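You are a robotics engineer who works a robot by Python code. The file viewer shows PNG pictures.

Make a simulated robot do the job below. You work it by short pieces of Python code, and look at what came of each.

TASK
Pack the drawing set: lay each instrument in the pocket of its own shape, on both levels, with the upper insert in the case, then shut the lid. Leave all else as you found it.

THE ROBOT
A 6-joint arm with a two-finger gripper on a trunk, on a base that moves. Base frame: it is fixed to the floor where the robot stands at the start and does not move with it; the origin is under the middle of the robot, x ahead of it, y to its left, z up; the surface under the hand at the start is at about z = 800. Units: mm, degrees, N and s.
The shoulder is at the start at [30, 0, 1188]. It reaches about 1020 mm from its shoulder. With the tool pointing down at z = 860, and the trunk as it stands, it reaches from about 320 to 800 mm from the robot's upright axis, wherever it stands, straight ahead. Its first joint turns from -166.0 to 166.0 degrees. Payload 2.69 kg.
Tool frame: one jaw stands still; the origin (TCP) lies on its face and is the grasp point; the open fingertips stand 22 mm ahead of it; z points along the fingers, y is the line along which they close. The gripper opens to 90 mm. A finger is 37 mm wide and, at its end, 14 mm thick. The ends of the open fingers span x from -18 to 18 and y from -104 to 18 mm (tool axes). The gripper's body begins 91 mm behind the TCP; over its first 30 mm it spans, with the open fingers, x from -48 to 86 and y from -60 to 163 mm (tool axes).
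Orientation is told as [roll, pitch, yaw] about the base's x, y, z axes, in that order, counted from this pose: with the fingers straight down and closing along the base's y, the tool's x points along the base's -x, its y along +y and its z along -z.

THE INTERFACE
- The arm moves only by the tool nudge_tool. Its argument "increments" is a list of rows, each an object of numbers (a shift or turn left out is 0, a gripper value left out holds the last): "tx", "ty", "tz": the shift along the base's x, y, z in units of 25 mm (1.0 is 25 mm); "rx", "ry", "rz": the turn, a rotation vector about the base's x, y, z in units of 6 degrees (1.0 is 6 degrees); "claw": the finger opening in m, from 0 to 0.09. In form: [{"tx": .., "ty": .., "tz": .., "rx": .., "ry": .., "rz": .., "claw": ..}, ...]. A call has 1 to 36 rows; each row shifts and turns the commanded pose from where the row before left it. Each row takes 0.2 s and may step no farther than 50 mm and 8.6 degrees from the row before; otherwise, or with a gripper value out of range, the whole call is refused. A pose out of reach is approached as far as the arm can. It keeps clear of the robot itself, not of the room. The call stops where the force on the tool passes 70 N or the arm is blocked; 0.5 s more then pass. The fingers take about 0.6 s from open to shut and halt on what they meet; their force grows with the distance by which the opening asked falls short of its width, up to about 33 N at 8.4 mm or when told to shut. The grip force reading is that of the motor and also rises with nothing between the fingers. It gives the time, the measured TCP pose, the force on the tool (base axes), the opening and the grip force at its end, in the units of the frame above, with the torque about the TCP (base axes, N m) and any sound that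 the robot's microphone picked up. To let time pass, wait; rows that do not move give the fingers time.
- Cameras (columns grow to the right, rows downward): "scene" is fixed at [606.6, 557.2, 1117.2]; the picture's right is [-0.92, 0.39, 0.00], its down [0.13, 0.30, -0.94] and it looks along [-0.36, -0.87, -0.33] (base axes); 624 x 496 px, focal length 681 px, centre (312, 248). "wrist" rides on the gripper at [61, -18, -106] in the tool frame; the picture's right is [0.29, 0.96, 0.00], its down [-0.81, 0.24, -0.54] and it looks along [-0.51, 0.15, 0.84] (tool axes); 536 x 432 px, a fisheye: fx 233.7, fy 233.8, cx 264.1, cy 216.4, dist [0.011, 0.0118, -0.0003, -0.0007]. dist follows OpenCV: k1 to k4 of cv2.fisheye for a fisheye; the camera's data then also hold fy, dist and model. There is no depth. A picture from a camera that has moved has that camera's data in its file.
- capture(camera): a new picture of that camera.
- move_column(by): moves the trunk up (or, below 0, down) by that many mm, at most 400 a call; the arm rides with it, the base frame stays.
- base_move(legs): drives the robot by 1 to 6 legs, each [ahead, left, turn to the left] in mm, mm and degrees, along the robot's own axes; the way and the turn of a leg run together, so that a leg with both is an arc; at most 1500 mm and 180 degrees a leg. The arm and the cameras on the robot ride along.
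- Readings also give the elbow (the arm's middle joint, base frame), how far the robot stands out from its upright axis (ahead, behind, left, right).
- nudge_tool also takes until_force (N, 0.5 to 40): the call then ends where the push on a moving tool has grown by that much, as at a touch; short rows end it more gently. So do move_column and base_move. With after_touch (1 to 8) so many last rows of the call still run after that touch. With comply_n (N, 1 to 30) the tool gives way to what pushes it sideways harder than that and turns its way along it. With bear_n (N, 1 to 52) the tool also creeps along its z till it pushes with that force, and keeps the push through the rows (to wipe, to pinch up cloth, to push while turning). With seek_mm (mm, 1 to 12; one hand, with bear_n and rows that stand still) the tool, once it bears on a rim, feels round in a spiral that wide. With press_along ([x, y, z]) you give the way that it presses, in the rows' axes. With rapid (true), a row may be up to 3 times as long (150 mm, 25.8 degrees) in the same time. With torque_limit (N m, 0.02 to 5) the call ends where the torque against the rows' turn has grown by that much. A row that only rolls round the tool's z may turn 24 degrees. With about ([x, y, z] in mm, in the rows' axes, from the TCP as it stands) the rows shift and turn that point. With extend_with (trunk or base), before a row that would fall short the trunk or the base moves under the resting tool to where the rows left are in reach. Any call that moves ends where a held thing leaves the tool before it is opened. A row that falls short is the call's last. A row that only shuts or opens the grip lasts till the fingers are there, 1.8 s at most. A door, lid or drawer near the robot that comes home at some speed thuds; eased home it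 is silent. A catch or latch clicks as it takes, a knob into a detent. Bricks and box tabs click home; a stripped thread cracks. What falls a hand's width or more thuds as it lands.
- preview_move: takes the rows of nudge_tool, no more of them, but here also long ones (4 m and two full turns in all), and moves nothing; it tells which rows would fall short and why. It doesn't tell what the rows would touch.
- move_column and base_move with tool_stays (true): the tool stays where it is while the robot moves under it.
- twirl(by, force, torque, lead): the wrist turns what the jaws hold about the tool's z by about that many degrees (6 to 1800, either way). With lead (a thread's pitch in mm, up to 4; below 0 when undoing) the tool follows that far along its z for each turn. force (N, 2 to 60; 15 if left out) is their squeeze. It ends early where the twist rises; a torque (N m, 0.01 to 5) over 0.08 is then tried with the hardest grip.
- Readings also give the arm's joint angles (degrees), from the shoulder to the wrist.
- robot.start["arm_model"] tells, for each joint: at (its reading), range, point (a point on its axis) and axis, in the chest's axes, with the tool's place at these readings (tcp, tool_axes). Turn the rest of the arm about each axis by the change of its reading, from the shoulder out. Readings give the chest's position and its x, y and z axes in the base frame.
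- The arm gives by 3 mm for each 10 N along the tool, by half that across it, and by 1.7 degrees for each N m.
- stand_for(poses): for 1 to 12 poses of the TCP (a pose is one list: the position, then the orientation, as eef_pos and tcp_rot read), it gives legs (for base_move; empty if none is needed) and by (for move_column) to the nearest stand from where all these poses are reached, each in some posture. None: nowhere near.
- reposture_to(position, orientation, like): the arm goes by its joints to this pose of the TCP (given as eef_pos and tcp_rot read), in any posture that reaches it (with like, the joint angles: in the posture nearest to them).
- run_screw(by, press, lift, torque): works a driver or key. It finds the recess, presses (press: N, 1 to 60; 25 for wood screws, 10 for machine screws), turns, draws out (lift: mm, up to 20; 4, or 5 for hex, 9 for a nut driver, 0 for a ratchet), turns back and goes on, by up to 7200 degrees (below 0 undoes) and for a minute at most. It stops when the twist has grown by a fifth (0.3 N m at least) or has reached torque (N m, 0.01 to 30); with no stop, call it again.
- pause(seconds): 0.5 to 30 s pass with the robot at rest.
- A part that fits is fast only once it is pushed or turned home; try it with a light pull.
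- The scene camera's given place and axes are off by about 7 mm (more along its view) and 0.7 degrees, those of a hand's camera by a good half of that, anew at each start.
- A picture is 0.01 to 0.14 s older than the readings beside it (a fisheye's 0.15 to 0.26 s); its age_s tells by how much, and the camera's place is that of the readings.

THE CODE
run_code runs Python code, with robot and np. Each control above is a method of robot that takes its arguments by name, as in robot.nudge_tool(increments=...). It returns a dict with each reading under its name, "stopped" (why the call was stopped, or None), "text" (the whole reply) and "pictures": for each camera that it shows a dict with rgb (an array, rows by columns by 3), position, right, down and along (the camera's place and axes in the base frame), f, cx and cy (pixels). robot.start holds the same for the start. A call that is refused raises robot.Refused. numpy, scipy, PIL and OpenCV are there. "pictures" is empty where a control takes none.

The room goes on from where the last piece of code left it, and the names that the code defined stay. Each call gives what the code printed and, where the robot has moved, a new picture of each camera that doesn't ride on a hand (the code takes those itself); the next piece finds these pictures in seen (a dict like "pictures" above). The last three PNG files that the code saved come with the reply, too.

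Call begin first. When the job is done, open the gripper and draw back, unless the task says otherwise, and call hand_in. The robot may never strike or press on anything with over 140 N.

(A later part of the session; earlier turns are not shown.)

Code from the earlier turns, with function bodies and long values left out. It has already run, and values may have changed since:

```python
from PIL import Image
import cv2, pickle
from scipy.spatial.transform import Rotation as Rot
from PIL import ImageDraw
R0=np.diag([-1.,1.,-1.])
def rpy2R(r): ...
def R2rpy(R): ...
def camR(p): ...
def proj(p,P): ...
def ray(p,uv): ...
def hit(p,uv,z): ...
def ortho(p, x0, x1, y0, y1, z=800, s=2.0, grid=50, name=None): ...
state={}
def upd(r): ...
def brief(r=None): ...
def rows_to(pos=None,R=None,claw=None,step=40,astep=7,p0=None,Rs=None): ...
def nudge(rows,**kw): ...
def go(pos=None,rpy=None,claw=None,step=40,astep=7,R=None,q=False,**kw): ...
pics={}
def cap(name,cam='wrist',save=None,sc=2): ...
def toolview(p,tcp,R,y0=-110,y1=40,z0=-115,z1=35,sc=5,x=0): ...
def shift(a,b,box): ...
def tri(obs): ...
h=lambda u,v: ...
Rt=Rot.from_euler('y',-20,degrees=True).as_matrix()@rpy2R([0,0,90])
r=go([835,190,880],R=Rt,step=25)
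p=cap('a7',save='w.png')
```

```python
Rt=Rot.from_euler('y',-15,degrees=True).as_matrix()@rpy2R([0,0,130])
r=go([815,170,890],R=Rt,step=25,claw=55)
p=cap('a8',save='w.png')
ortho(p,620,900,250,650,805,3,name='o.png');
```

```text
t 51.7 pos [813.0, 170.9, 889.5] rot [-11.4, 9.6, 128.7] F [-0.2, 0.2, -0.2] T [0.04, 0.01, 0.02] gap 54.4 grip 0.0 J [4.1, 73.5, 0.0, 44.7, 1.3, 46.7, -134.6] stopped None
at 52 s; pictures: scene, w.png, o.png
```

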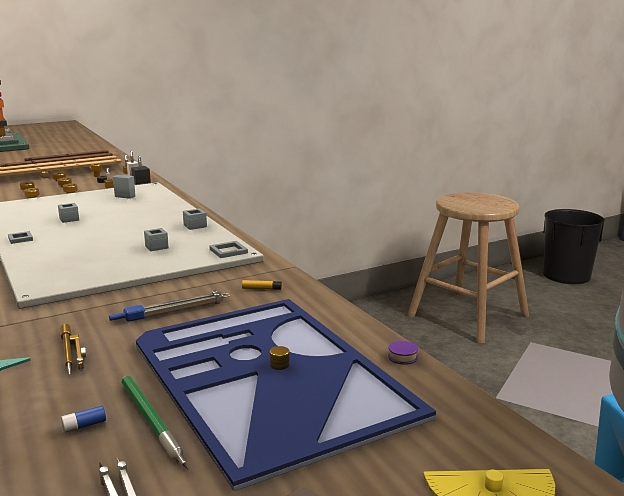

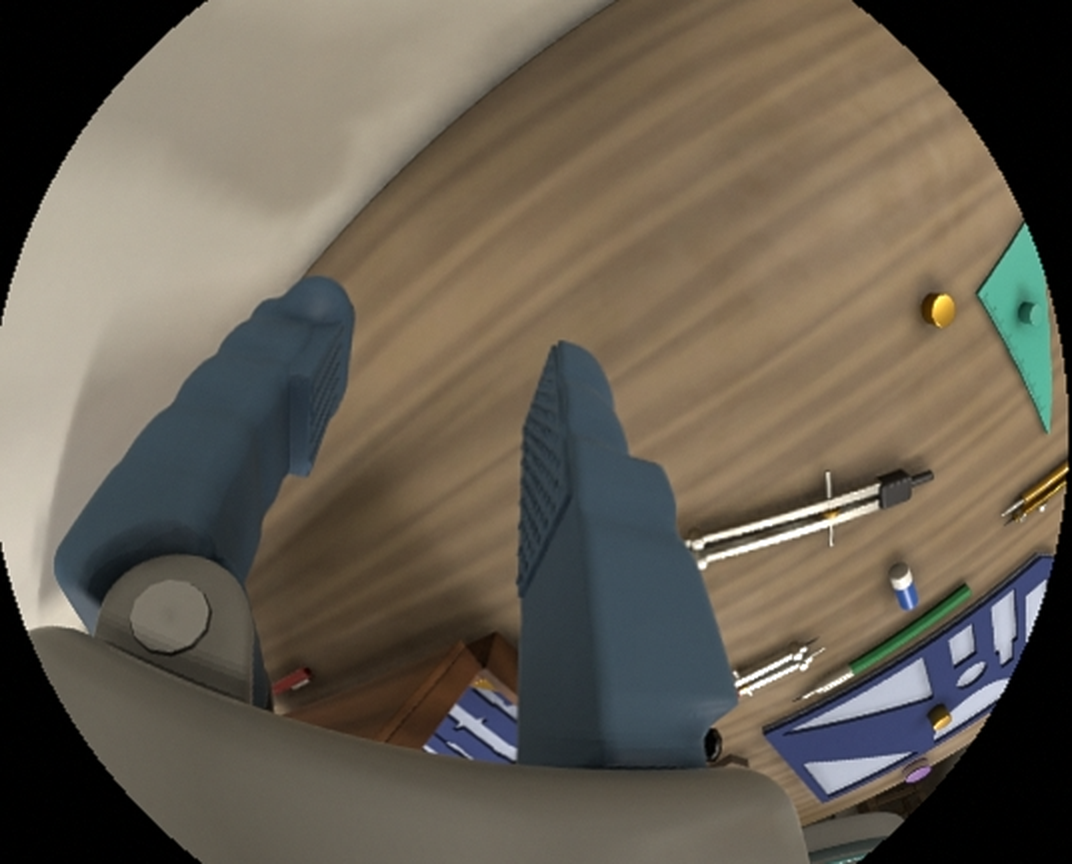

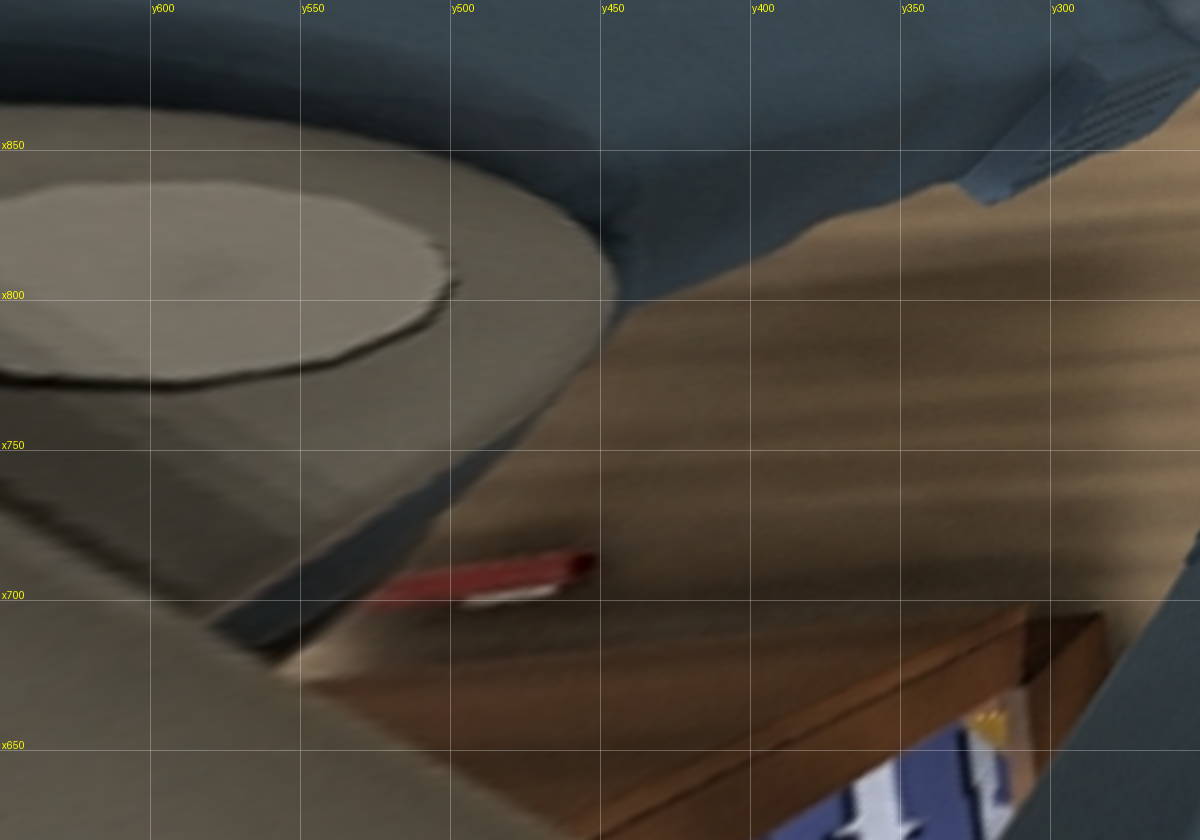

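```python
r=go([740,120,960],[0,0,90],claw=90,step=30)
r=go([520,80,960],[0,0,0])
cmd={'pos':state['pos'].copy(),'R':state['R'].copy()}
log=[]
def sync():
    cmd['pos']=state['pos'].copy(); cmd['R']=state['R'].copy()
def mv(pos=None,rpy=None,claw=None,step=40,astep=7,R=None,q=False,settle=0,**kw):
    if rpy is not None: R=rpy2R(rpy)
    if R is not None: R=Rot.from_matrix(R).as_matrix()
    rows=rows_to(pos,R,claw,step,astep,cmd['pos'],cmd['R'])+[dict() for i in range(settle)]
    r=nudge(rows,**kw)
    if r['stopped']:
        sync()
    else:
        if pos is not None: cmd['pos']=np.array(pos,float)
        if R is not None: cmd['R']=R
    e=state['pos']-cmd['pos']; er=Rot.from_matrix(state['R']@cmd['R'].T).as_rotvec(degrees=True)
    log.append((cmd['pos'].copy(),cmd['R'].copy(),state['pos'].copy(),state['R'].copy()))
    if not q: print('t',r['t'],'pos',r['eef_pos'],'rot',r['tcp_rot'],'err',e.round(1),er.round(1),'F',r['ft_force'],'gap',r['finger_gap'],'grip',r['grasp_force'],'J7',r['joint angles'][6],'stopped',r['stopped'])
    return r
_cap=cap
def cap(name,cam='wrist',save=None,sc=2):
    p=_cap(name,cam,save,sc); p['cpos']=cmd['pos'].copy(); p['cR']=cmd['R'].copy(); p['J']=state['r']['joint angles']; return p
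def Rz(a): return Rot.from_euler('z',a,degrees=True).as_matrix()
def Rx(a): return Rot.from_euler('x',a,degrees=True).as_matrix()
def Ry(a): return Rot.from_euler('y',a,degrees=True).as_matrix()
def Rtool(yaw,tilt=0,pitch=0):
    # tilt>0 lowers the thumb side
    return Rz(yaw)@Ry(pitch)@Rx(tilt)@R0
views=[(0,0,0,[450,70,900]),(0,0,0,[450,70,865]),(0,20,0,[460,90,880]),(0,0,-20,[470,60,900]),(45,0,0,[440,70,880]),(90,0,0,[420,60,880]),(90,20,0,[420,60,930]),(135,0,0,[410,50,870]),(150,0,15,[420,40,900]),(90,-15,0,[430,60,900]),(0,0,0,[470,60,970]),(-45,0,0,[450,40,880]),(-90,0,0,[450,20,880]),(-90,20,0,[470,20,890]),(-130,0,0,[430,20,890]),(-60,0,15,[440,30,920]),(0,0,0,[450,70,900])]
for i,(yw,t,pt,P) in enumerate(views):
    mv(P,R=Rtool(yw,t,pt),settle=2); cap('c%d'%i)
Image.fromarray(np.vstack([np.hstack([pics['c%d'%(j*4+i)]['rgb'][::1,::1] for i in range(4)]) for j in range(4)])).resize((1608,1296)).save('w.png')
```

```text
t 53.5 pos [739.8, 118.7, 961.7] rot [-0.2, 0.0, 90.2] F [0.4, 0.4, -0.1] T [-0.02, 0.02, 0.03] gap 89.7 grip 0.1 J [8.2, 65.5, 0.0, 48.5, 0.1, 65.7, -98.4] stopped None
t 56.7 pos [519.4, 79.1, 959.0] rot [0.0, 0.0, 0.0] F [-0.8, -0.1, 0.5] T [0.05, -0.02, 0.0] gap 89.7 grip 0.0 J [15.6, 38.5, 0.0, 105.5, -0.1, 35.7, -15.5] stopped None
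t 58.8 pos [450.3, 72.2, 902.4] rot [0.1, 0.0, 0.1] err [0.3 2.2 2.4] [0.1 0.  0.1] F [0.4, 0.2, 0.0] gap 89.7 grip 0.1 J7 -18.7 stopped None
t 59.5 pos [450.8, 73.1, 866.3] rot [0.1, 0.0, 0.1] err [0.8 3.1 1.3] [0.1 0.  0.1] F [-0.3, -0.8, -0.2] gap 89.7 grip 0.0 J7 -18.8 stopped None
t 60.6 pos [462.5, 91.1, 884.7] rot [20.2, 0.2, 0.1] err [2.5 1.1 4.7] [0.2 0.2 0.1] F [0.3, 0.6, -0.3] gap 89.7 grip 0.1 J7 -52.8 stopped None
t 63.1 pos [472.5, 61.8, 900.6] rot [0.0, -19.6, -0.2] err [2.5 1.8 0.6] [ 0.   0.4 -0.2] F [0.4, -0.2, 0.0] gap 89.7 grip 0.0 J7 -134.4 stopped None
t 65.3 pos [439.8, 71.5, 879.8] rot [0.1, 0.2, 45.0] err [-0.2  1.5 -0.2] [-0.1  0.2 -0. ] F [0.6, -0.1, -0.2] gap 89.7 grip 0.2 J7 -63.9 stopped None
t 67.8 pos [419.3, 60.4, 880.1] rot [-0.1, 0.2, 90.0] err [-0.7  0.4  0.1] [-0.2 -0.1  0. ] F [0.3, -0.9, -0.5] gap 89.7 grip 0.0 J7 -111.1 stopped None
t 69.2 pos [420.1, 61.4, 931.4] rot [20.1, 0.0, 90.1] err [0.1 1.4 1.4] [-0.   0.1  0.1] F [-0.6, -0.3, 0.3] gap 89.7 grip 0.1 J7 -101.8 stopped None
t 71.6 pos [413.0, 51.6, 871.5] rot [0.0, 0.0, 135.2] err [3.  1.6 1.5] [0.  0.  0.2] F [-0.7, 0.3, 0.1] gap 89.7 grip 0.0 J7 -158.0 stopped None
t 72.9 pos [418.6, 43.7, 895.9] rot [-0.7, 11.6, 146.7] err [-1.4  3.7 -4.1] [ 2.4  2.5 -3.1] F [0.5, 0.4, 0.3] gap 89.7 grip 0.0 J7 -134.6 stopped None
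t 74.2 pos [424.6, 53.0, 896.6] rot [-8.7, 5.6, 116.5] err [-5.4 -7.  -3.4] [-6.9  4.9 26.1] F [0.4, 0.3, 1.1] gap 89.7 grip 0.0 J7 -171.8 stopped None
t 77.2 pos [467.8, 54.8, 967.0] rot [4.7, -1.0, 27.0] err [-2.2 -5.2 -3. ] [ 4.8  0.1 27. ] F [0.6, 1.6, 0.3] gap 89.7 grip 0.1 J7 -54.4 stopped None
t 79.1 pos [446.6, 33.9, 876.2] rot [4.9, -1.0, -17.8] err [-3.4 -6.1 -3.8] [ 3.7 -3.4 27.2] F [-0.5, -0.6, -0.2] gap 89.7 grip 0.0 J7 -21.2 stopped None
t 81.0 pos [444.9, 13.6, 876.4] rot [4.7, -0.9, -63.0] err [-5.1 -6.4 -3.6] [ 0.2 -4.8 27. ] F [0.3, -0.4, 0.8] gap 89.7 grip 0.1 J7 25.2 stopped None
t 82.6 pos [464.7, 12.9, 887.2] rot [22.6, -10.0, -64.6] err [-5.3 -7.1 -2.8] [-9.3 -4.8 25.6] F [0.4, 1.0, 0.6] gap 89.7 grip 0.0 J7 -88.7 stopped None
t 84.9 pos [425.9, 14.0, 887.2] rot [4.7, -1.2, -102.8] err [-4.1 -6.  -2.8] [-3.2 -3.7 27.2] F [0.5, 0.0, 0.3] gap 89.7 grip 0.0 J7 76.0 stopped None
t 87.6 pos [435.4, 23.8, 916.8] rot [11.6, 12.4, -32.1] err [-4.6 -6.2 -3.2] [  6.  -10.   25.1] F [-1.3, 0.1, -0.4] gap 89.7 grip 0.1 J7 -12.0 stopped None
t 89.9 pos [446.0, 63.1, 895.9] rot [4.9, -1.1, 27.1] err [-4.  -6.9 -4.1] [ 5.1  0.1 27.1] F [0.7, -0.7, -0.1] gap 89.7 grip 0.1 J7 -57.5 stopped None
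at 90 s; pictures: scene, w.png
```

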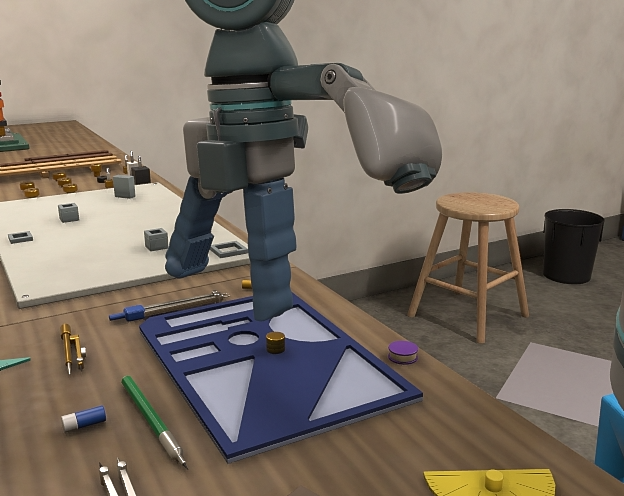

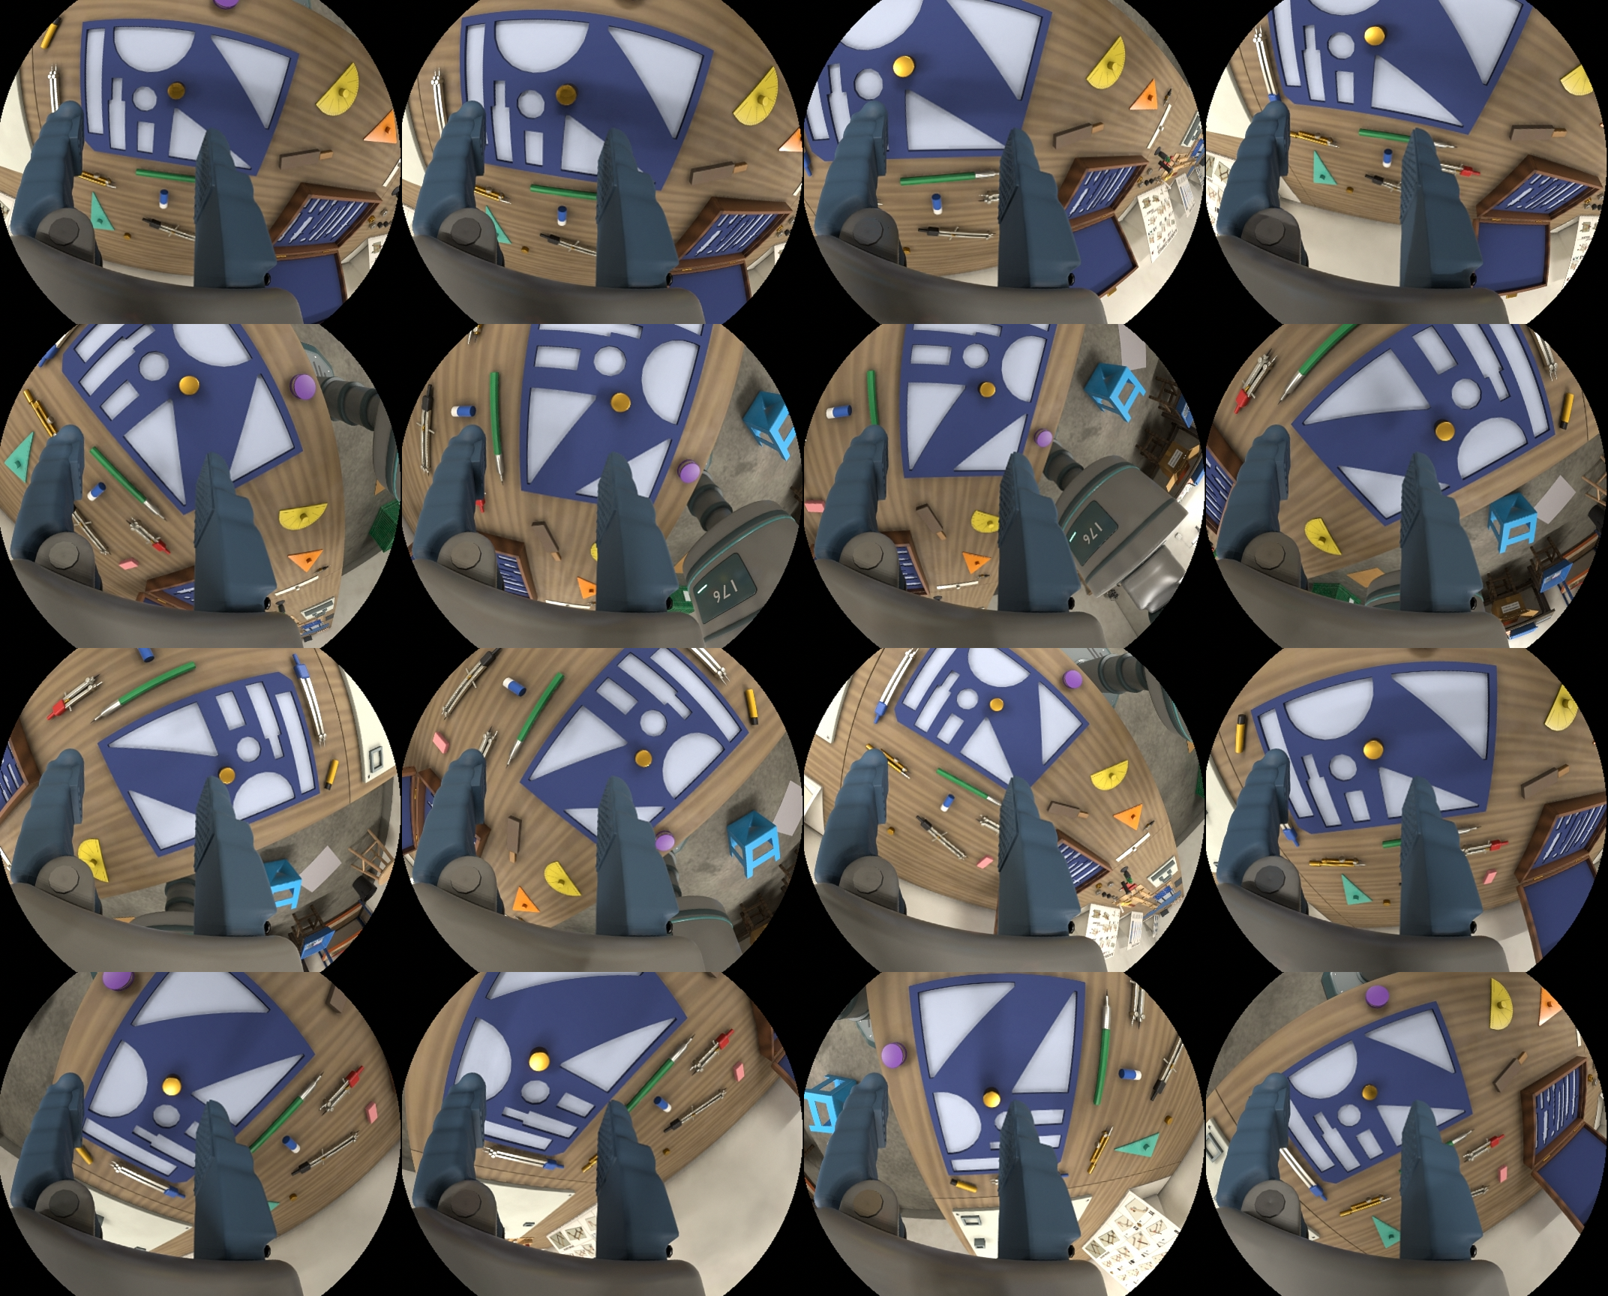

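```python
ims=[]
for k in ['a1','a5']+['c%d'%i for i in range(17)]:
    im=ortho(pics[k],280,620,-190,230,805,0.9); I=Image.fromarray(im); d=ImageDraw.Draw(I); d.text((3,3),k,fill=(255,255,0))
    for y in (-100,0,100,180): d.line([((230-y)*.9,0),((230-y)*.9,400)],fill=(255,255,255))
    for x in (330,500): d.line([(0,(620-x)*.9),(500,(620-x)*.9)],fill=(255,255,255))
    ims.append(np.array(I))
ims.append(ims[0]*0)
Image.fromarray(np.vstack([np.hstack(ims[j*4:j*4+4]) for j in range(5)])).save('o.png')
for i in range(17): print(i,pics['c%d'%i]['J'])
```

```text
0 [18.7, 40.3, 0.0, 117.1, -0.1, 22.5, -18.7]
1 [18.8, 44.7, 0.0, 116.4, -0.1, 18.8, -18.8]
2 [25.1, 46.7, 0.0, 109.9, 31.5, 36.4, -52.8]
3 [22.7, 38.9, 0.0, 125.8, 112.9, 8.1, -134.4]
4 [19.2, 42.4, 0.0, 118.2, -0.3, 19.4, -63.9]
5 [21.4, 41.3, 0.0, 121.3, -0.4, 17.0, -111.1]
6 [18.0, 42.3, 0.0, 107.5, -8.1, 49.5, -101.8]
7 [22.9, 42.5, 0.0, 121.4, 0.1, 15.8, -158.0]
8 [22.7, 37.6, 0.0, 128.7, -35.2, 2.4, -134.6]
9 [23.7, 37.7, 0.0, 127.2, 31.6, 6.0, -171.8]
10 [22.0, 35.2, 0.0, 111.5, 6.5, 36.2, -54.4]
11 [25.6, 44.1, 0.0, 115.2, 14.2, 20.7, -21.2]
12 [27.0, 43.9, 0.0, 116.1, 11.3, 16.7, 25.2]
13 [30.6, 42.2, 0.0, 125.1, 122.2, 15.7, -88.7]
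14 [26.5, 40.9, 0.0, 120.5, 0.3, 13.6, 76.0]
15 [30.7, 43.4, 0.0, 107.7, 17.9, 42.2, -12.0]
16 [22.0, 41.7, 0.0, 115.2, 9.1, 26.2, -57.5]
at 90 s; pictures: o.png
```

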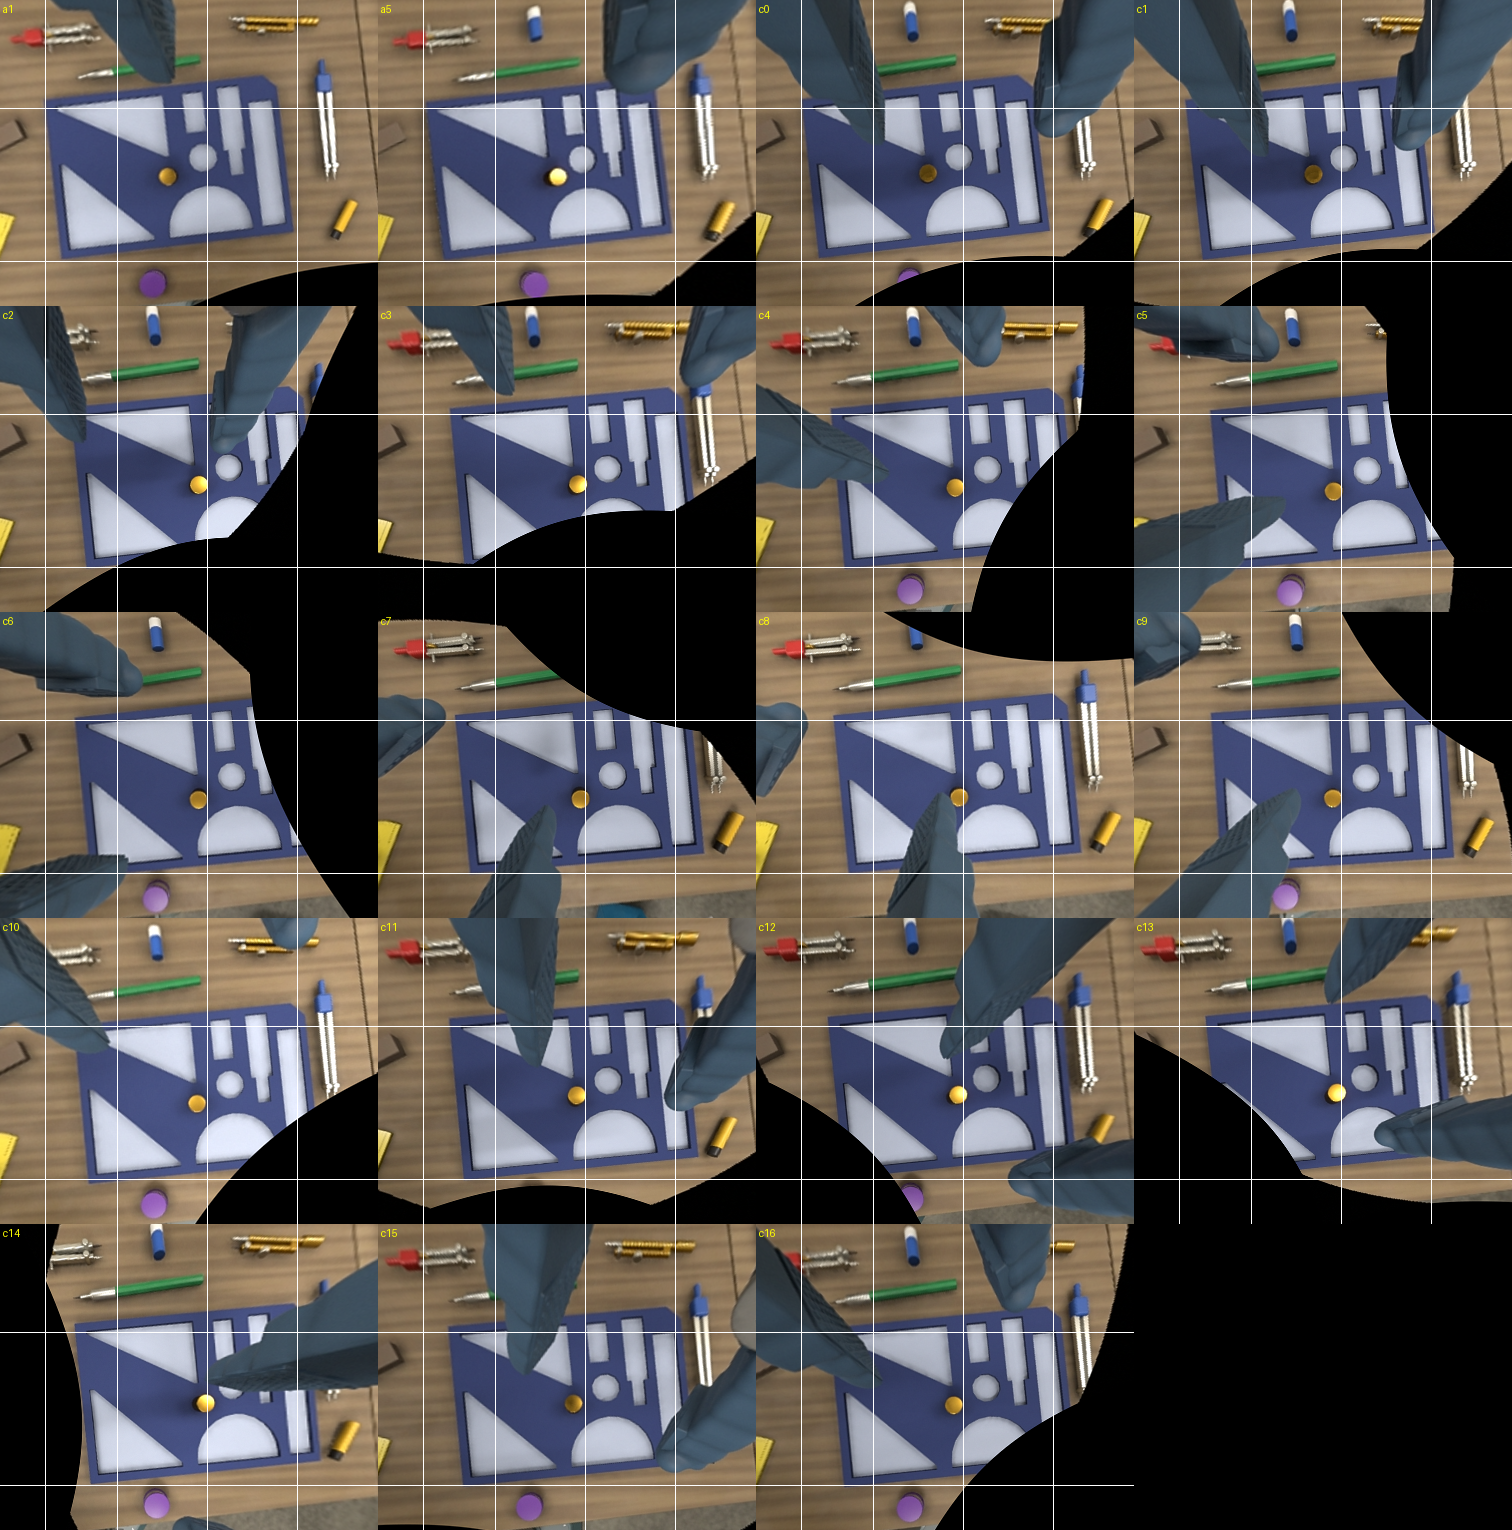

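```python
ortho(pics['c8'],315,545,-140,160,806,4,grid=20,name='o.png');
ortho(pics['c11'],315,545,-140,160,806,4,grid=20,name='o2.png');
```

```text
at 90 s; pictures: o.png, o2.png
```

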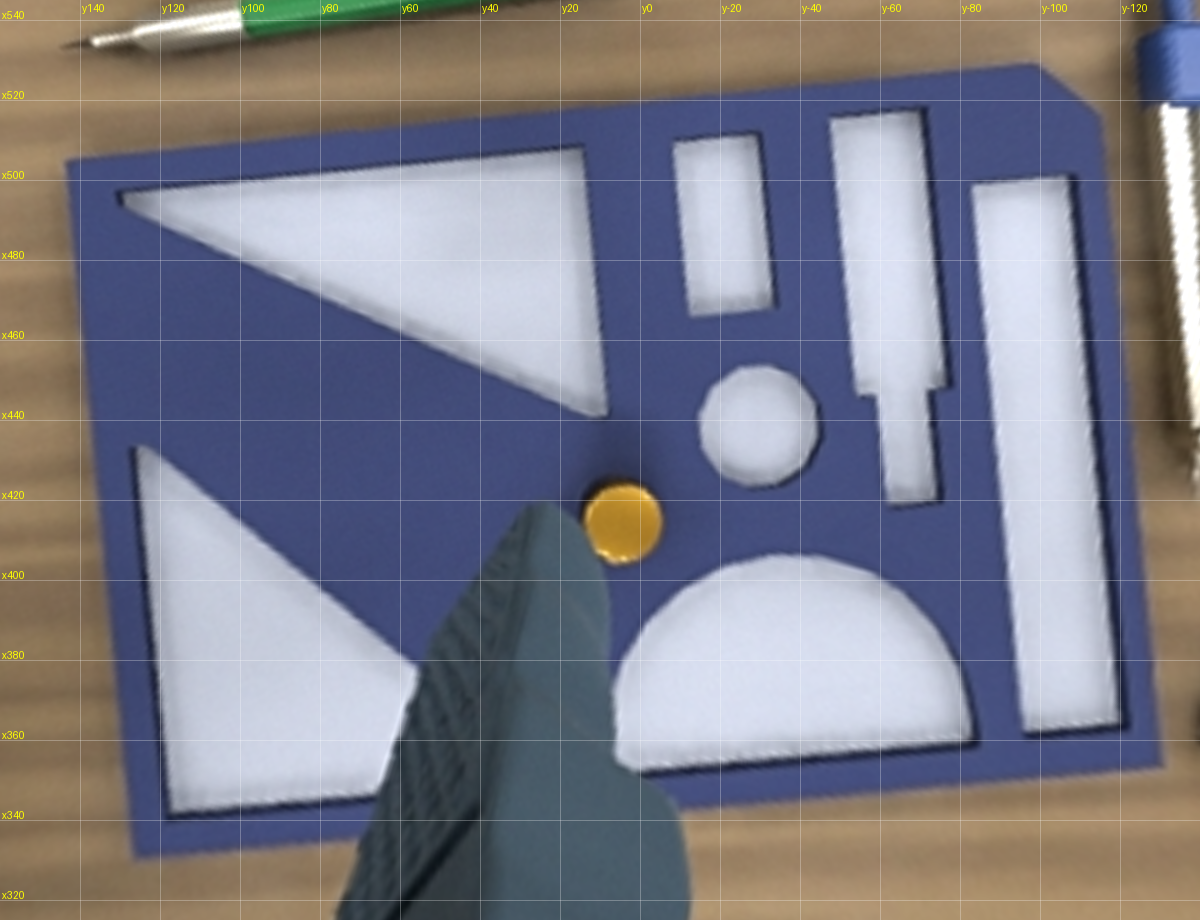

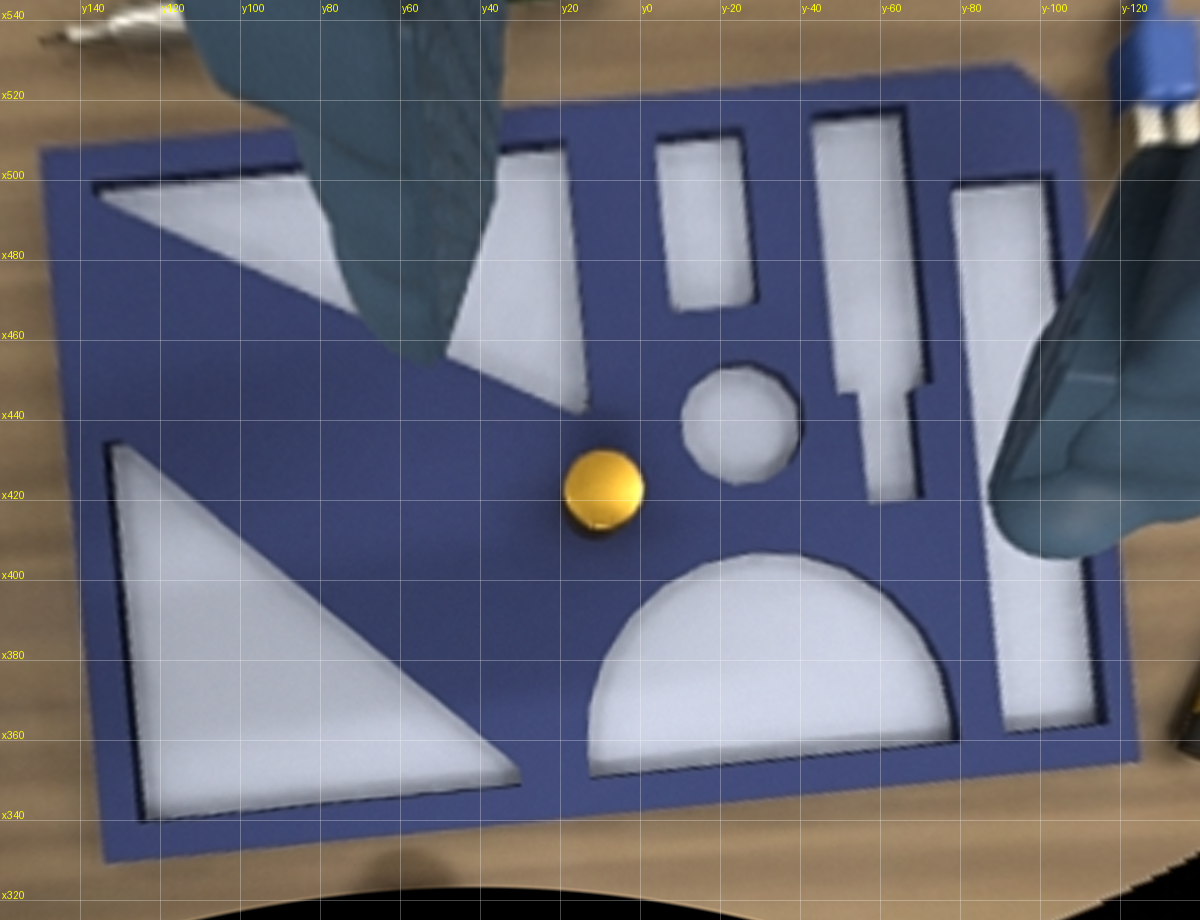

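```python
from scipy.optimize import least_squares
from scipy.ndimage import map_coordinates, gaussian_filter1d
# nominal hand-eye from the readings
Ts=[];Rs_=[]
for k,p in pics.items():
    if p.get('model')=='fisheye' and 'tcp' in p:
        Ts.append(p['R'].T@(p['position']-p['tcp'])); Rs_.append(p['R'].T@camR(p).T)
HE0_t=np.mean(Ts,0); HE0_R=Rot.from_matrix(np.array(Rs_)).mean().as_matrix()
print(HE0_t,np.std(Ts,0)); print(HE0_R.T)
def setpose(p,C,Rc):
    q=dict(p); q['position']=C; q['right'],q['down'],q['along']=Rc[:,0],Rc[:,1],Rc[:,2]; return q
# gripper mask for the open hand
def polymask(polys,dil=4):
    m=np.zeros((432,536),np.uint8)
    for pl in polys: cv2.fillPoly(m,[(np.array(pl)/2).astype(np.int32)],1)
    return cv2.dilate(m,np.ones((2*dil+1,2*dil+1),np.uint8))>0
FIX=[(560,340),(585,346),(606,375),(632,455),(665,465),(677,535),(695,552),(740,700),(725,770),(516,770),(516,590),(521,425)]
BODY=[(0,620),(95,632),(300,715),(520,762),(770,765),(800,790),(815,864),(0,864)]
TH90=[(185,266),(215,280),(224,310),(222,400),(218,468),(198,472),(198,555),(250,585),(275,715),(28,630),(30,580),(55,480),(85,395),(125,312),(152,290)]
yy,xx=np.mgrid[:432,:536]
RIM=np.hypot(xx-266,yy-216)>260
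RIM[:3]=True;RIM[-3:]=True
M90=polymask([FIX,BODY,TH90])|RIM
MFIX=polymask([FIX,BODY])|RIM
def o2w(u,v,x1=545,y1=160,s=4): return np.array([x1-v/s,y1-u/s])
def segs_from_poly(P,kind,skip=(),minlen=8):
    P=np.array(P,float); A=0.5*np.sum(P[:,0]*np.roll(P[:,1],-1)-P[:,1]*np.roll(P[:,0],-1)); out=[]
    for i in range(len(P)):
        a,b=P[i],P[(i+1)%len(P)]; L=np.linalg.norm(b-a)
        if i in skip or L<minlen: continue
        t=(b-a)/L; n=np.array([-t[1],t[0]])*np.sign(A)   # inward
        if kind=='outer': n=-n
        out.append(dict(a=a,b=b,n=n,kind=kind))
    return out
sh=np.array([0,2.5])
IP={'outer':[(66,160),(1036,63),(1100,116),(1164,766),(134,859)],
 'tri30':[(116,191),(584,145),(608,415),(597,416),(118,204)],
 'tri45':[(130,447),(146,446),(545,770),(545,782),(167,820)],
 'eraser':[(672,141),(761,131),(778,307),(689,316)],
 'sand':[(828,117),(927,106),(953,386),(934,389),(944,500),(886,505),(875,395),(856,396)],
 'ruler':[(971,183),(1076,173),(1128,727),(1023,737)]}
segsI=[]
for k,P in IP.items(): segsI+=segs_from_poly([o2w(*q)+sh for q in P],'outer' if k=='outer' else 'pocket')
segsI.append(dict(a=o2w(616,777)+sh,b=o2w(979,744)+sh,n=np.array([.996,.09]),kind='pocket'))
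def chan(p,kind):
    key='_ch'+kind
    if key not in p:
        f=p['rgb'].astype(np.float32)
        p[key]=(f[...,0]+f[...,1])/2 if kind=='pocket' else (f[...,0]+0.5*f[...,1]-f[...,2])
    return p[key]
def measure(p,segs,zt,zb,w,mask,ds=4,trim=2.5,thr=9):
    C=np.array(p['position']); out=[]
    for si,sg in enumerate(segs):
        a,b,n=sg['a'],sg['b'],sg['n']; L=np.linalg.norm(b-a)
        side=n@(C[:2]-a)>0
        if sg['kind']=='outer' and side: continue
        z=zb if side else zt
        m=max(1,int((L-2*trim)/ds)); ts=(trim+(np.arange(m)+.5)*(L-2*trim)/m)/L
        P=a+np.outer(ts,b-a); P3=np.c_[P,np.full(m,z)]
        u=proj(p,P3); ut=proj(p,P3+np.r_[(b-a)/L,0]*.5)-u; un=proj(p,P3+np.r_[n,0]*.5)-u
        N=np.c_[-ut[:,1],ut[:,0]]; N/=np.linalg.norm(N,axis=1,keepdims=True); sc=np.sum(N*un,1)*2; N*=np.sign(sc)[:,None]; sc=abs(sc)
        o=np.arange(-w-1.5,w+1.51,.25)
        U=u[:,None,:]+o[None,:,None]*N[:,None,:]
        ok=(U[...,0].min(1)>1)&(U[...,0].max(1)<534)&(U[...,1].min(1)>1)&(U[...,1].max(1)<430)
        if not ok.any(): continue
        Uc=np.clip(U,0,[535,431]); ok&=~mask[Uc[...,1].round().astype(int),Uc[...,0].round().astype(int)].any(1)
        V=map_coordinates(chan(p,sg['kind']),[Uc[...,1],Uc[...,0]],order=1)
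        G=gaussian_filter1d(V,2.5,axis=1,order=1)*4
        for i in np.where(ok&(sc>0.35))[0]:
            j=6+np.argmax(G[i,6:-6])
            if j<=6 or j>=len(o)-7 or G[i,j]<thr: continue
            d=(G[i,j-1]-G[i,j+1])/(2*(G[i,j-1]-2*G[i,j]+G[i,j+1])-1e-9)
            uv=u[i]+(o[j]+d*.25)*N[i]
            out.append((si,uv[0],uv[1],float(side),sc[i],ts[i]))
    return np.array(out)
def camdirs(p,uv):
    return ray(setpose(p,np.zeros(3),np.eye(3)),uv)
names=['c%d'%i for i in range(2,17)]
ns=len(segsI); nv=len(names)
SA=np.array([s_['a'] for s_ in segsI]); SB=np.array([s_['b'] for s_ in segsI]); SN=np.array([s_['n'] for s_ in segsI]); SK=np.array([s_['kind']=='pocket' for s_ in segsI])
def unpack(x):
    return x[:3],x[3:6],x[6],x[7],x[8:10],x[10:10+2*ns].reshape(ns,2),x[10+2*ns:].reshape(nv,6)
def vpose(x,i):
    ht,hr,zt,zb,bias,L,V=unpack(x); p=pics[names[i]]
    R=Rot.from_rotvec(V[i,3:],degrees=True).as_matrix()@p['R']; T=p['tcp']+V[i,:3]
    return T+R@(HE0_t+ht), R@Rot.from_rotvec(hr,degrees=True).as_matrix()@HE0_R, T,R
def cursegs(x):
    L=unpack(x)[5]
    return [dict(a=SA[i]+SN[i]*L[i,0],b=SB[i]+SN[i]*L[i,1],n=SN[i],kind=segsI[i]['kind']) for i in range(ns)]
def resid(x,Ms,Ds):
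    ht,hr,zt,zb,bias,L,V=unpack(x); out=[]
    for i in range(nv):
        C,Rc,_,_=vpose(x,i); M=Ms[i]; si=M[:,0].astype(int); d=Ds[i]@Rc.T
        z=np.where(M[:,3]>0,zb,zt); X=C[:2]+d[:,:2]*((z-C[2])/d[:,2])[:,None]
        e=np.sum((X-SA[si])*SN[si],1)-(L[si,0]*(1-M[:,5])+L[si,1]*M[:,5])
        out.append((e*M[:,4]-np.where(SK[si],bias[0],bias[1]))/0.4)
    out+= [(V[:,:3]/1.2).ravel(),(V[:,3:]/0.2).ravel(),ht/4,hr/0.5,bias/0.3,L.ravel()/5]
    return np.concatenate(out)
x=np.zeros(10+2*ns+6*nv); x[6]=807; x[7]=803
for w in (8,5,2.5,2):
    Ms=[];Ds=[]
    for i,k in enumerate(names):
        C,Rc,_,_=vpose(x,i); chan(pics[k],'pocket'); chan(pics[k],'outer'); q=setpose(pics[k],C,Rc)
        M=measure(q,cursegs(x),x[6],x[7],w,M90,ds=6); Ms.append(M); Ds.append(camdirs(q,M[:,1:3]))
    sol=least_squares(resid,x,args=(Ms,Ds),loss='soft_l1',f_scale=1.5,max_nfev=25); x=sol.x
    n=sum(len(M) for M in Ms); print(w,n,'med px',np.median(abs(sol.fun[:n]))*.4,'rms',np.sqrt(np.mean(sol.fun[:n]**2))*.4,x[:10].round(2))
xBA=x.copy()
cov=np.linalg.inv(sol.jac.T@sol.jac); print('sd',np.sqrt(np.diag(cov))[:10].round(2))
for i,k in enumerate(names):
    C,Rc,T,R=vpose(x,i); p=pics[k]
    print(k,'vs reading',unpack(x)[6][i].round(2),'vs cmd',(T-p['cpos']).round(1),Rot.from_matrix(R@p['cR'].T).as_rotvec(degrees=True).round(2))
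```

```text
[  61.44278676  -18.33837846 -105.45824413] [0.83122895 0.95566162 0.81023624]
[[ 2.87767201e-01  9.57700387e-01 -8.24936913e-05]
 [-8.08672614e-01  2.42941594e-01 -5.35749928e-01]
 [-5.13067873e-01  1.54237968e-01  8.44376698e-01]]
8 3550 med px 0.039440231745312616 rms 0.34945283108925085 [-2.2930e+01  1.0190e+01  2.8170e+01  3.7000e-01 -3.9000e-01  4.0000e-02
  8.9614e+02  8.9477e+02 -1.0000e-02  7.0000e-02]
5 1324 med px 0.02717444966714665 rms 0.1043626462297111 [-3.4500e+01  1.5860e+01  3.9560e+01  3.3000e-01 -3.8000e-01  1.1000e-01
  9.4365e+02  9.4349e+02 -2.0000e-02  3.0000e-02]
2.5 260 med px 0.08052889726893094 rms 0.2526578043237518 [-3.5370e+01  1.6370e+01  4.1900e+01  1.5000e-01 -7.1000e-01 -1.9000e-01
  9.4652e+02  9.4648e+02 -9.0000e-02  3.9000e-01]
2 64 med px 0.08845956428013602 rms 0.42646573246088604 [-3.6090e+01  1.6700e+01  4.3000e+01  1.8000e-01  1.0000e-02 -6.0000e-02
  9.4786e+02  9.4790e+02  2.0000e-02 -2.0000e-02]
sd [1.41 1.12 4.92 0.48 0.49 0.39 4.51 4.52 0.3  0.3 ]
c2 vs reading [-1.001e+01 -2.790e+01  4.180e+00 -0.000e+00 -3.000e-02 -2.000e-02] vs cmd [ -7.5 -26.8   8.9] [0.2  0.17 0.08]
c3 vs reading [-8.90e-01 -2.07e+01 -2.82e+00  2.00e-02 -5.00e-02  1.00e-02] vs cmd [  1.6 -18.9  -2.2] [ 0.02  0.35 -0.19]
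c4 vs reading [ 3.080e+00 -1.096e+01  5.930e+00  1.000e-02  6.000e-02  1.200e-01] vs cmd [ 2.9 -9.5  5.7] [-0.06  0.27  0.12]
c5 vs reading [ 6.18  0.18  5.68 -0.03  0.06  0.02] vs cmd [5.5 0.6 5.8] [-0.23 -0.04  0.02]
c6 vs reading [-1.592e+01 -7.400e-01 -4.103e+01  4.000e-02 -1.000e-02 -4.000e-02] vs cmd [-15.8   0.7 -39.6] [0.04 0.09 0.06]
c7 vs reading [-5.900e-01 -6.000e-01  1.411e+01  1.000e-02 -1.000e-02 -2.000e-02] vs cmd [ 2.4  1.  15.6] [ 0.01 -0.01  0.18]
c8 vs reading [-3.46 -0.42 -9.54  0.01 -0.05 -0.01] vs cmd [ -4.9   3.3 -13.6] [ 2.37  2.48 -3.14]
c9 vs reading [ 1.190e+00  3.700e-01 -1.232e+01  1.000e-02  4.000e-02  1.000e-02] vs cmd [ -4.2  -6.6 -15.7] [-6.93  4.92 26.16]
c10 vs reading [-2.031e+01 -4.000e-02 -8.012e+01 -7.000e-02 -8.000e-02 -2.000e-02] vs cmd [-22.5  -5.2 -83.1] [ 4.76  0.07 27.01]
c11 vs reading [ 7.54  0.15 10.45 -0.    0.08 -0.  ] vs cmd [ 4.1 -5.9  6.6] [ 3.71 -3.36 27.22]
c12 vs reading [-1.34 -0.02  5.29  0.01 -0.04  0.02] vs cmd [-6.4 -6.4  1.7] [ 0.22 -4.87 27.04]
c13 vs reading [ 0.38  0.19  9.3   0.02  0.04 -0.  ] vs cmd [-4.9 -6.9  6.5] [-9.23 -4.73 25.56]
c14 vs reading [ 1.52 -2.29 -0.29 -0.01  0.05 -0.01] vs cmd [-2.6 -8.3 -3.1] [-3.19 -3.66 27.22]
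c15 vs reading [  9.48  11.44 -33.16   0.     0.05   0.  ] vs cmd [  4.9   5.2 -36.4] [ 6.01 -9.95 25.06]
c16 vs reading [ 0.91 -3.62 -9.17  0.03  0.01 -0.05] vs cmd [ -3.1 -10.5 -13.3] [ 5.11  0.08 27.08]
at 90 s; pictures: none, as the robot has not moved
```

```python
def angres(C,d,A,B,N2,z):
    # signed angle (px) of ray d from the plane through C and line AB, positive on the open side
    A3=np.c_[A,z]-C; B3=np.c_[B,z]-C; m=np.cross(A3,B3); m/=np.linalg.norm(m,axis=1,keepdims=True)
    m*=np.sign(np.sum(m[:,:2]*N2,1))[:,None]
    return 233.7*np.sum(m*d,1)
def resid(x,Ms,Ds):
    ht,hr,zt,zb,bias,L,V=unpack(x); out=[]
    A=SA+SN*L[:,:1]; B=SB+SN*L[:,1:]
    for i in range(nv):
        C,Rc,_,_=vpose(x,i); M=Ms[i]; si=M[:,0].astype(int); d=Ds[i]@Rc.T
        e=angres(C,d,A[si],B[si],SN[si],np.where(M[:,3]>0,zb,zt))
        out.append((e-np.where(SK[si],bias[0],bias[1]))/0.5)
    out+= [(V[:,:3]/1.2).ravel(),(V[:,3:]/0.2).ravel(),ht/4,hr/0.5,bias/0.3,L.ravel()/5]
    return np.concatenate(out)
x=np.zeros(10+2*ns+6*nv); x[6]=807; x[7]=803
for w in (8,5,2.5,2):
    Ms=[];Ds=[]
    for i,k in enumerate(names):
        C,Rc,_,_=vpose(x,i); q=setpose(pics[k],C,Rc)
        M=measure(q,cursegs(x),x[6],x[7],w,M90,ds=6); Ms.append(M); Ds.append(camdirs(q,M[:,1:3]))
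    sol=least_squares(resid,x,args=(Ms,Ds),loss='soft_l1',f_scale=1.5 if w>3 else 3,max_nfev=25); x=sol.x
    n=sum(len(M) for M in Ms); print(w,n,'med px',np.median(abs(sol.fun[:n]))*.5,'rms',np.sqrt(np.mean(sol.fun[:n]**2))*.5,x[:10].round(2))
xBA=x.copy()
np.set_printoptions(suppress=True,linewidth=160)
cov=np.linalg.inv(sol.jac.T@sol.jac); print('sd',np.sqrt(np.diag(cov))[:10].round(2))
for i,k in enumerate(names):
    C,Rc,T,R=vpose(x,i); p=pics[k]
    print(k,'vs reading',unpack(x)[6][i].round(2),'vs cmd',(T-p['cpos']).round(1),Rot.from_matrix(R@p['cR'].T).as_rotvec(degrees=True).round(2))
```

```text
8 3550 med px 0.07895942749685703 rms 0.989274084613688 [ 8.3000e-01 -7.5000e-01 -6.1000e-01  4.2000e-01 -4.8000e-01  8.0000e-02
  8.0689e+02  8.0332e+02 -9.0000e-02  1.7000e-01]
5 3631 med px 0.06512017517148831 rms 0.102132800385154 [ 1.0300e+00 -8.7000e-01 -4.0000e-01  4.1000e-01 -5.2000e-01  0.0000e+00
  8.0665e+02  8.0322e+02 -1.2000e-01  4.0000e-02]
2.5 3696 med px 0.06576346252724236 rms 0.10724343929993713 [ 1.0200e+00 -9.5000e-01 -4.1000e-01  4.0000e-01 -5.2000e-01 -3.0000e-02
  8.0662e+02  8.0322e+02 -1.0000e-01  6.0000e-02]
2 3700 med px 0.06524131688888822 rms 0.09970740281849941 [ 1.0200e+00 -9.2000e-01 -3.8000e-01  4.0000e-01 -5.2000e-01 -0.0000e+00
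  8.0662e+02  8.0320e+02 -1.1000e-01  5.0000e-02]
sd [0.44 0.44 1.62 0.06 0.07 0.23 1.86 1.87 0.1  0.14]
c2 vs reading [-1.21 -0.69 -1.6  -0.3  -0.   -0.05] vs cmd [1.3 0.4 3.1] [-0.1   0.2   0.05]
c3 vs reading [ 0.29 -0.88  1.22  0.1  -0.11 -0.02] vs cmd [2.8 0.9 1.8] [ 0.11  0.29 -0.22]
c4 vs reading [ 0.94  0.16  1.07 -0.03  0.05 -0.  ] vs cmd [0.7 1.7 0.9] [-0.1   0.26 -0.  ]
c5 vs reading [0.1  0.91 0.08 0.15 0.   0.01] vs cmd [-0.6  1.3  0.2] [-0.05 -0.1   0.01]
c6 vs reading [ 0.1  -0.04  0.77  0.1  -0.07 -0.13] vs cmd [0.2 1.4 2.2] [ 0.1   0.03 -0.03]
c7 vs reading [-0.31  0.35 -0.57  0.04 -0.08 -0.22] vs cmd [2.7 2.  0.9] [ 0.04 -0.08 -0.02]
c8 vs reading [ 0.13 -0.23 -0.02  0.09 -0.04  0.07] vs cmd [-1.3  3.5 -4.1] [ 2.45  2.5  -3.07]
c9 vs reading [-0.03 -0.51  0.12 -0.43 -0.    1.63] vs cmd [-5.4 -7.5 -3.3] [-7.45  4.89 27.76]
c10 vs reading [-0.8  -0.47  0.01  0.13  0.05 -0.1 ] vs cmd [-3.  -5.7 -3. ] [ 4.99  0.14 26.92]
c11 vs reading [-0.49  0.39 -0.85 -0.   -0.1   0.05] vs cmd [-3.9 -5.7 -4.7] [ 3.67 -3.54 27.28]
c12 vs reading [ 0.42  0.02 -0.96 -0.01  0.03 -0.02] vs cmd [-4.7 -6.4 -4.6] [ 0.22 -4.8  27.  ]
c13 vs reading [ 0.1  -0.28 -0.68  0.13  0.08 -0.12] vs cmd [-5.2 -7.4 -3.5] [-9.12 -4.71 25.44]
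c14 vs reading [ 0.55 -0.14  0.49  0.02 -0.08  0.06] vs cmd [-3.5 -6.1 -2.3] [-3.19 -3.79 27.29]
c15 vs reading [ 0.42 -0.24  0.32  0.05 -0.12 -0.03] vs cmd [-4.2 -6.4 -2.9] [  6.03 -10.13  25.03]
c16 vs reading [-0.8   0.97  0.51 -0.06  0.07 -0.11] vs cmd [-4.8 -5.9 -3.6] [ 5.03  0.16 27.01]
at 90 s; pictures: none, as the robot has not moved
```

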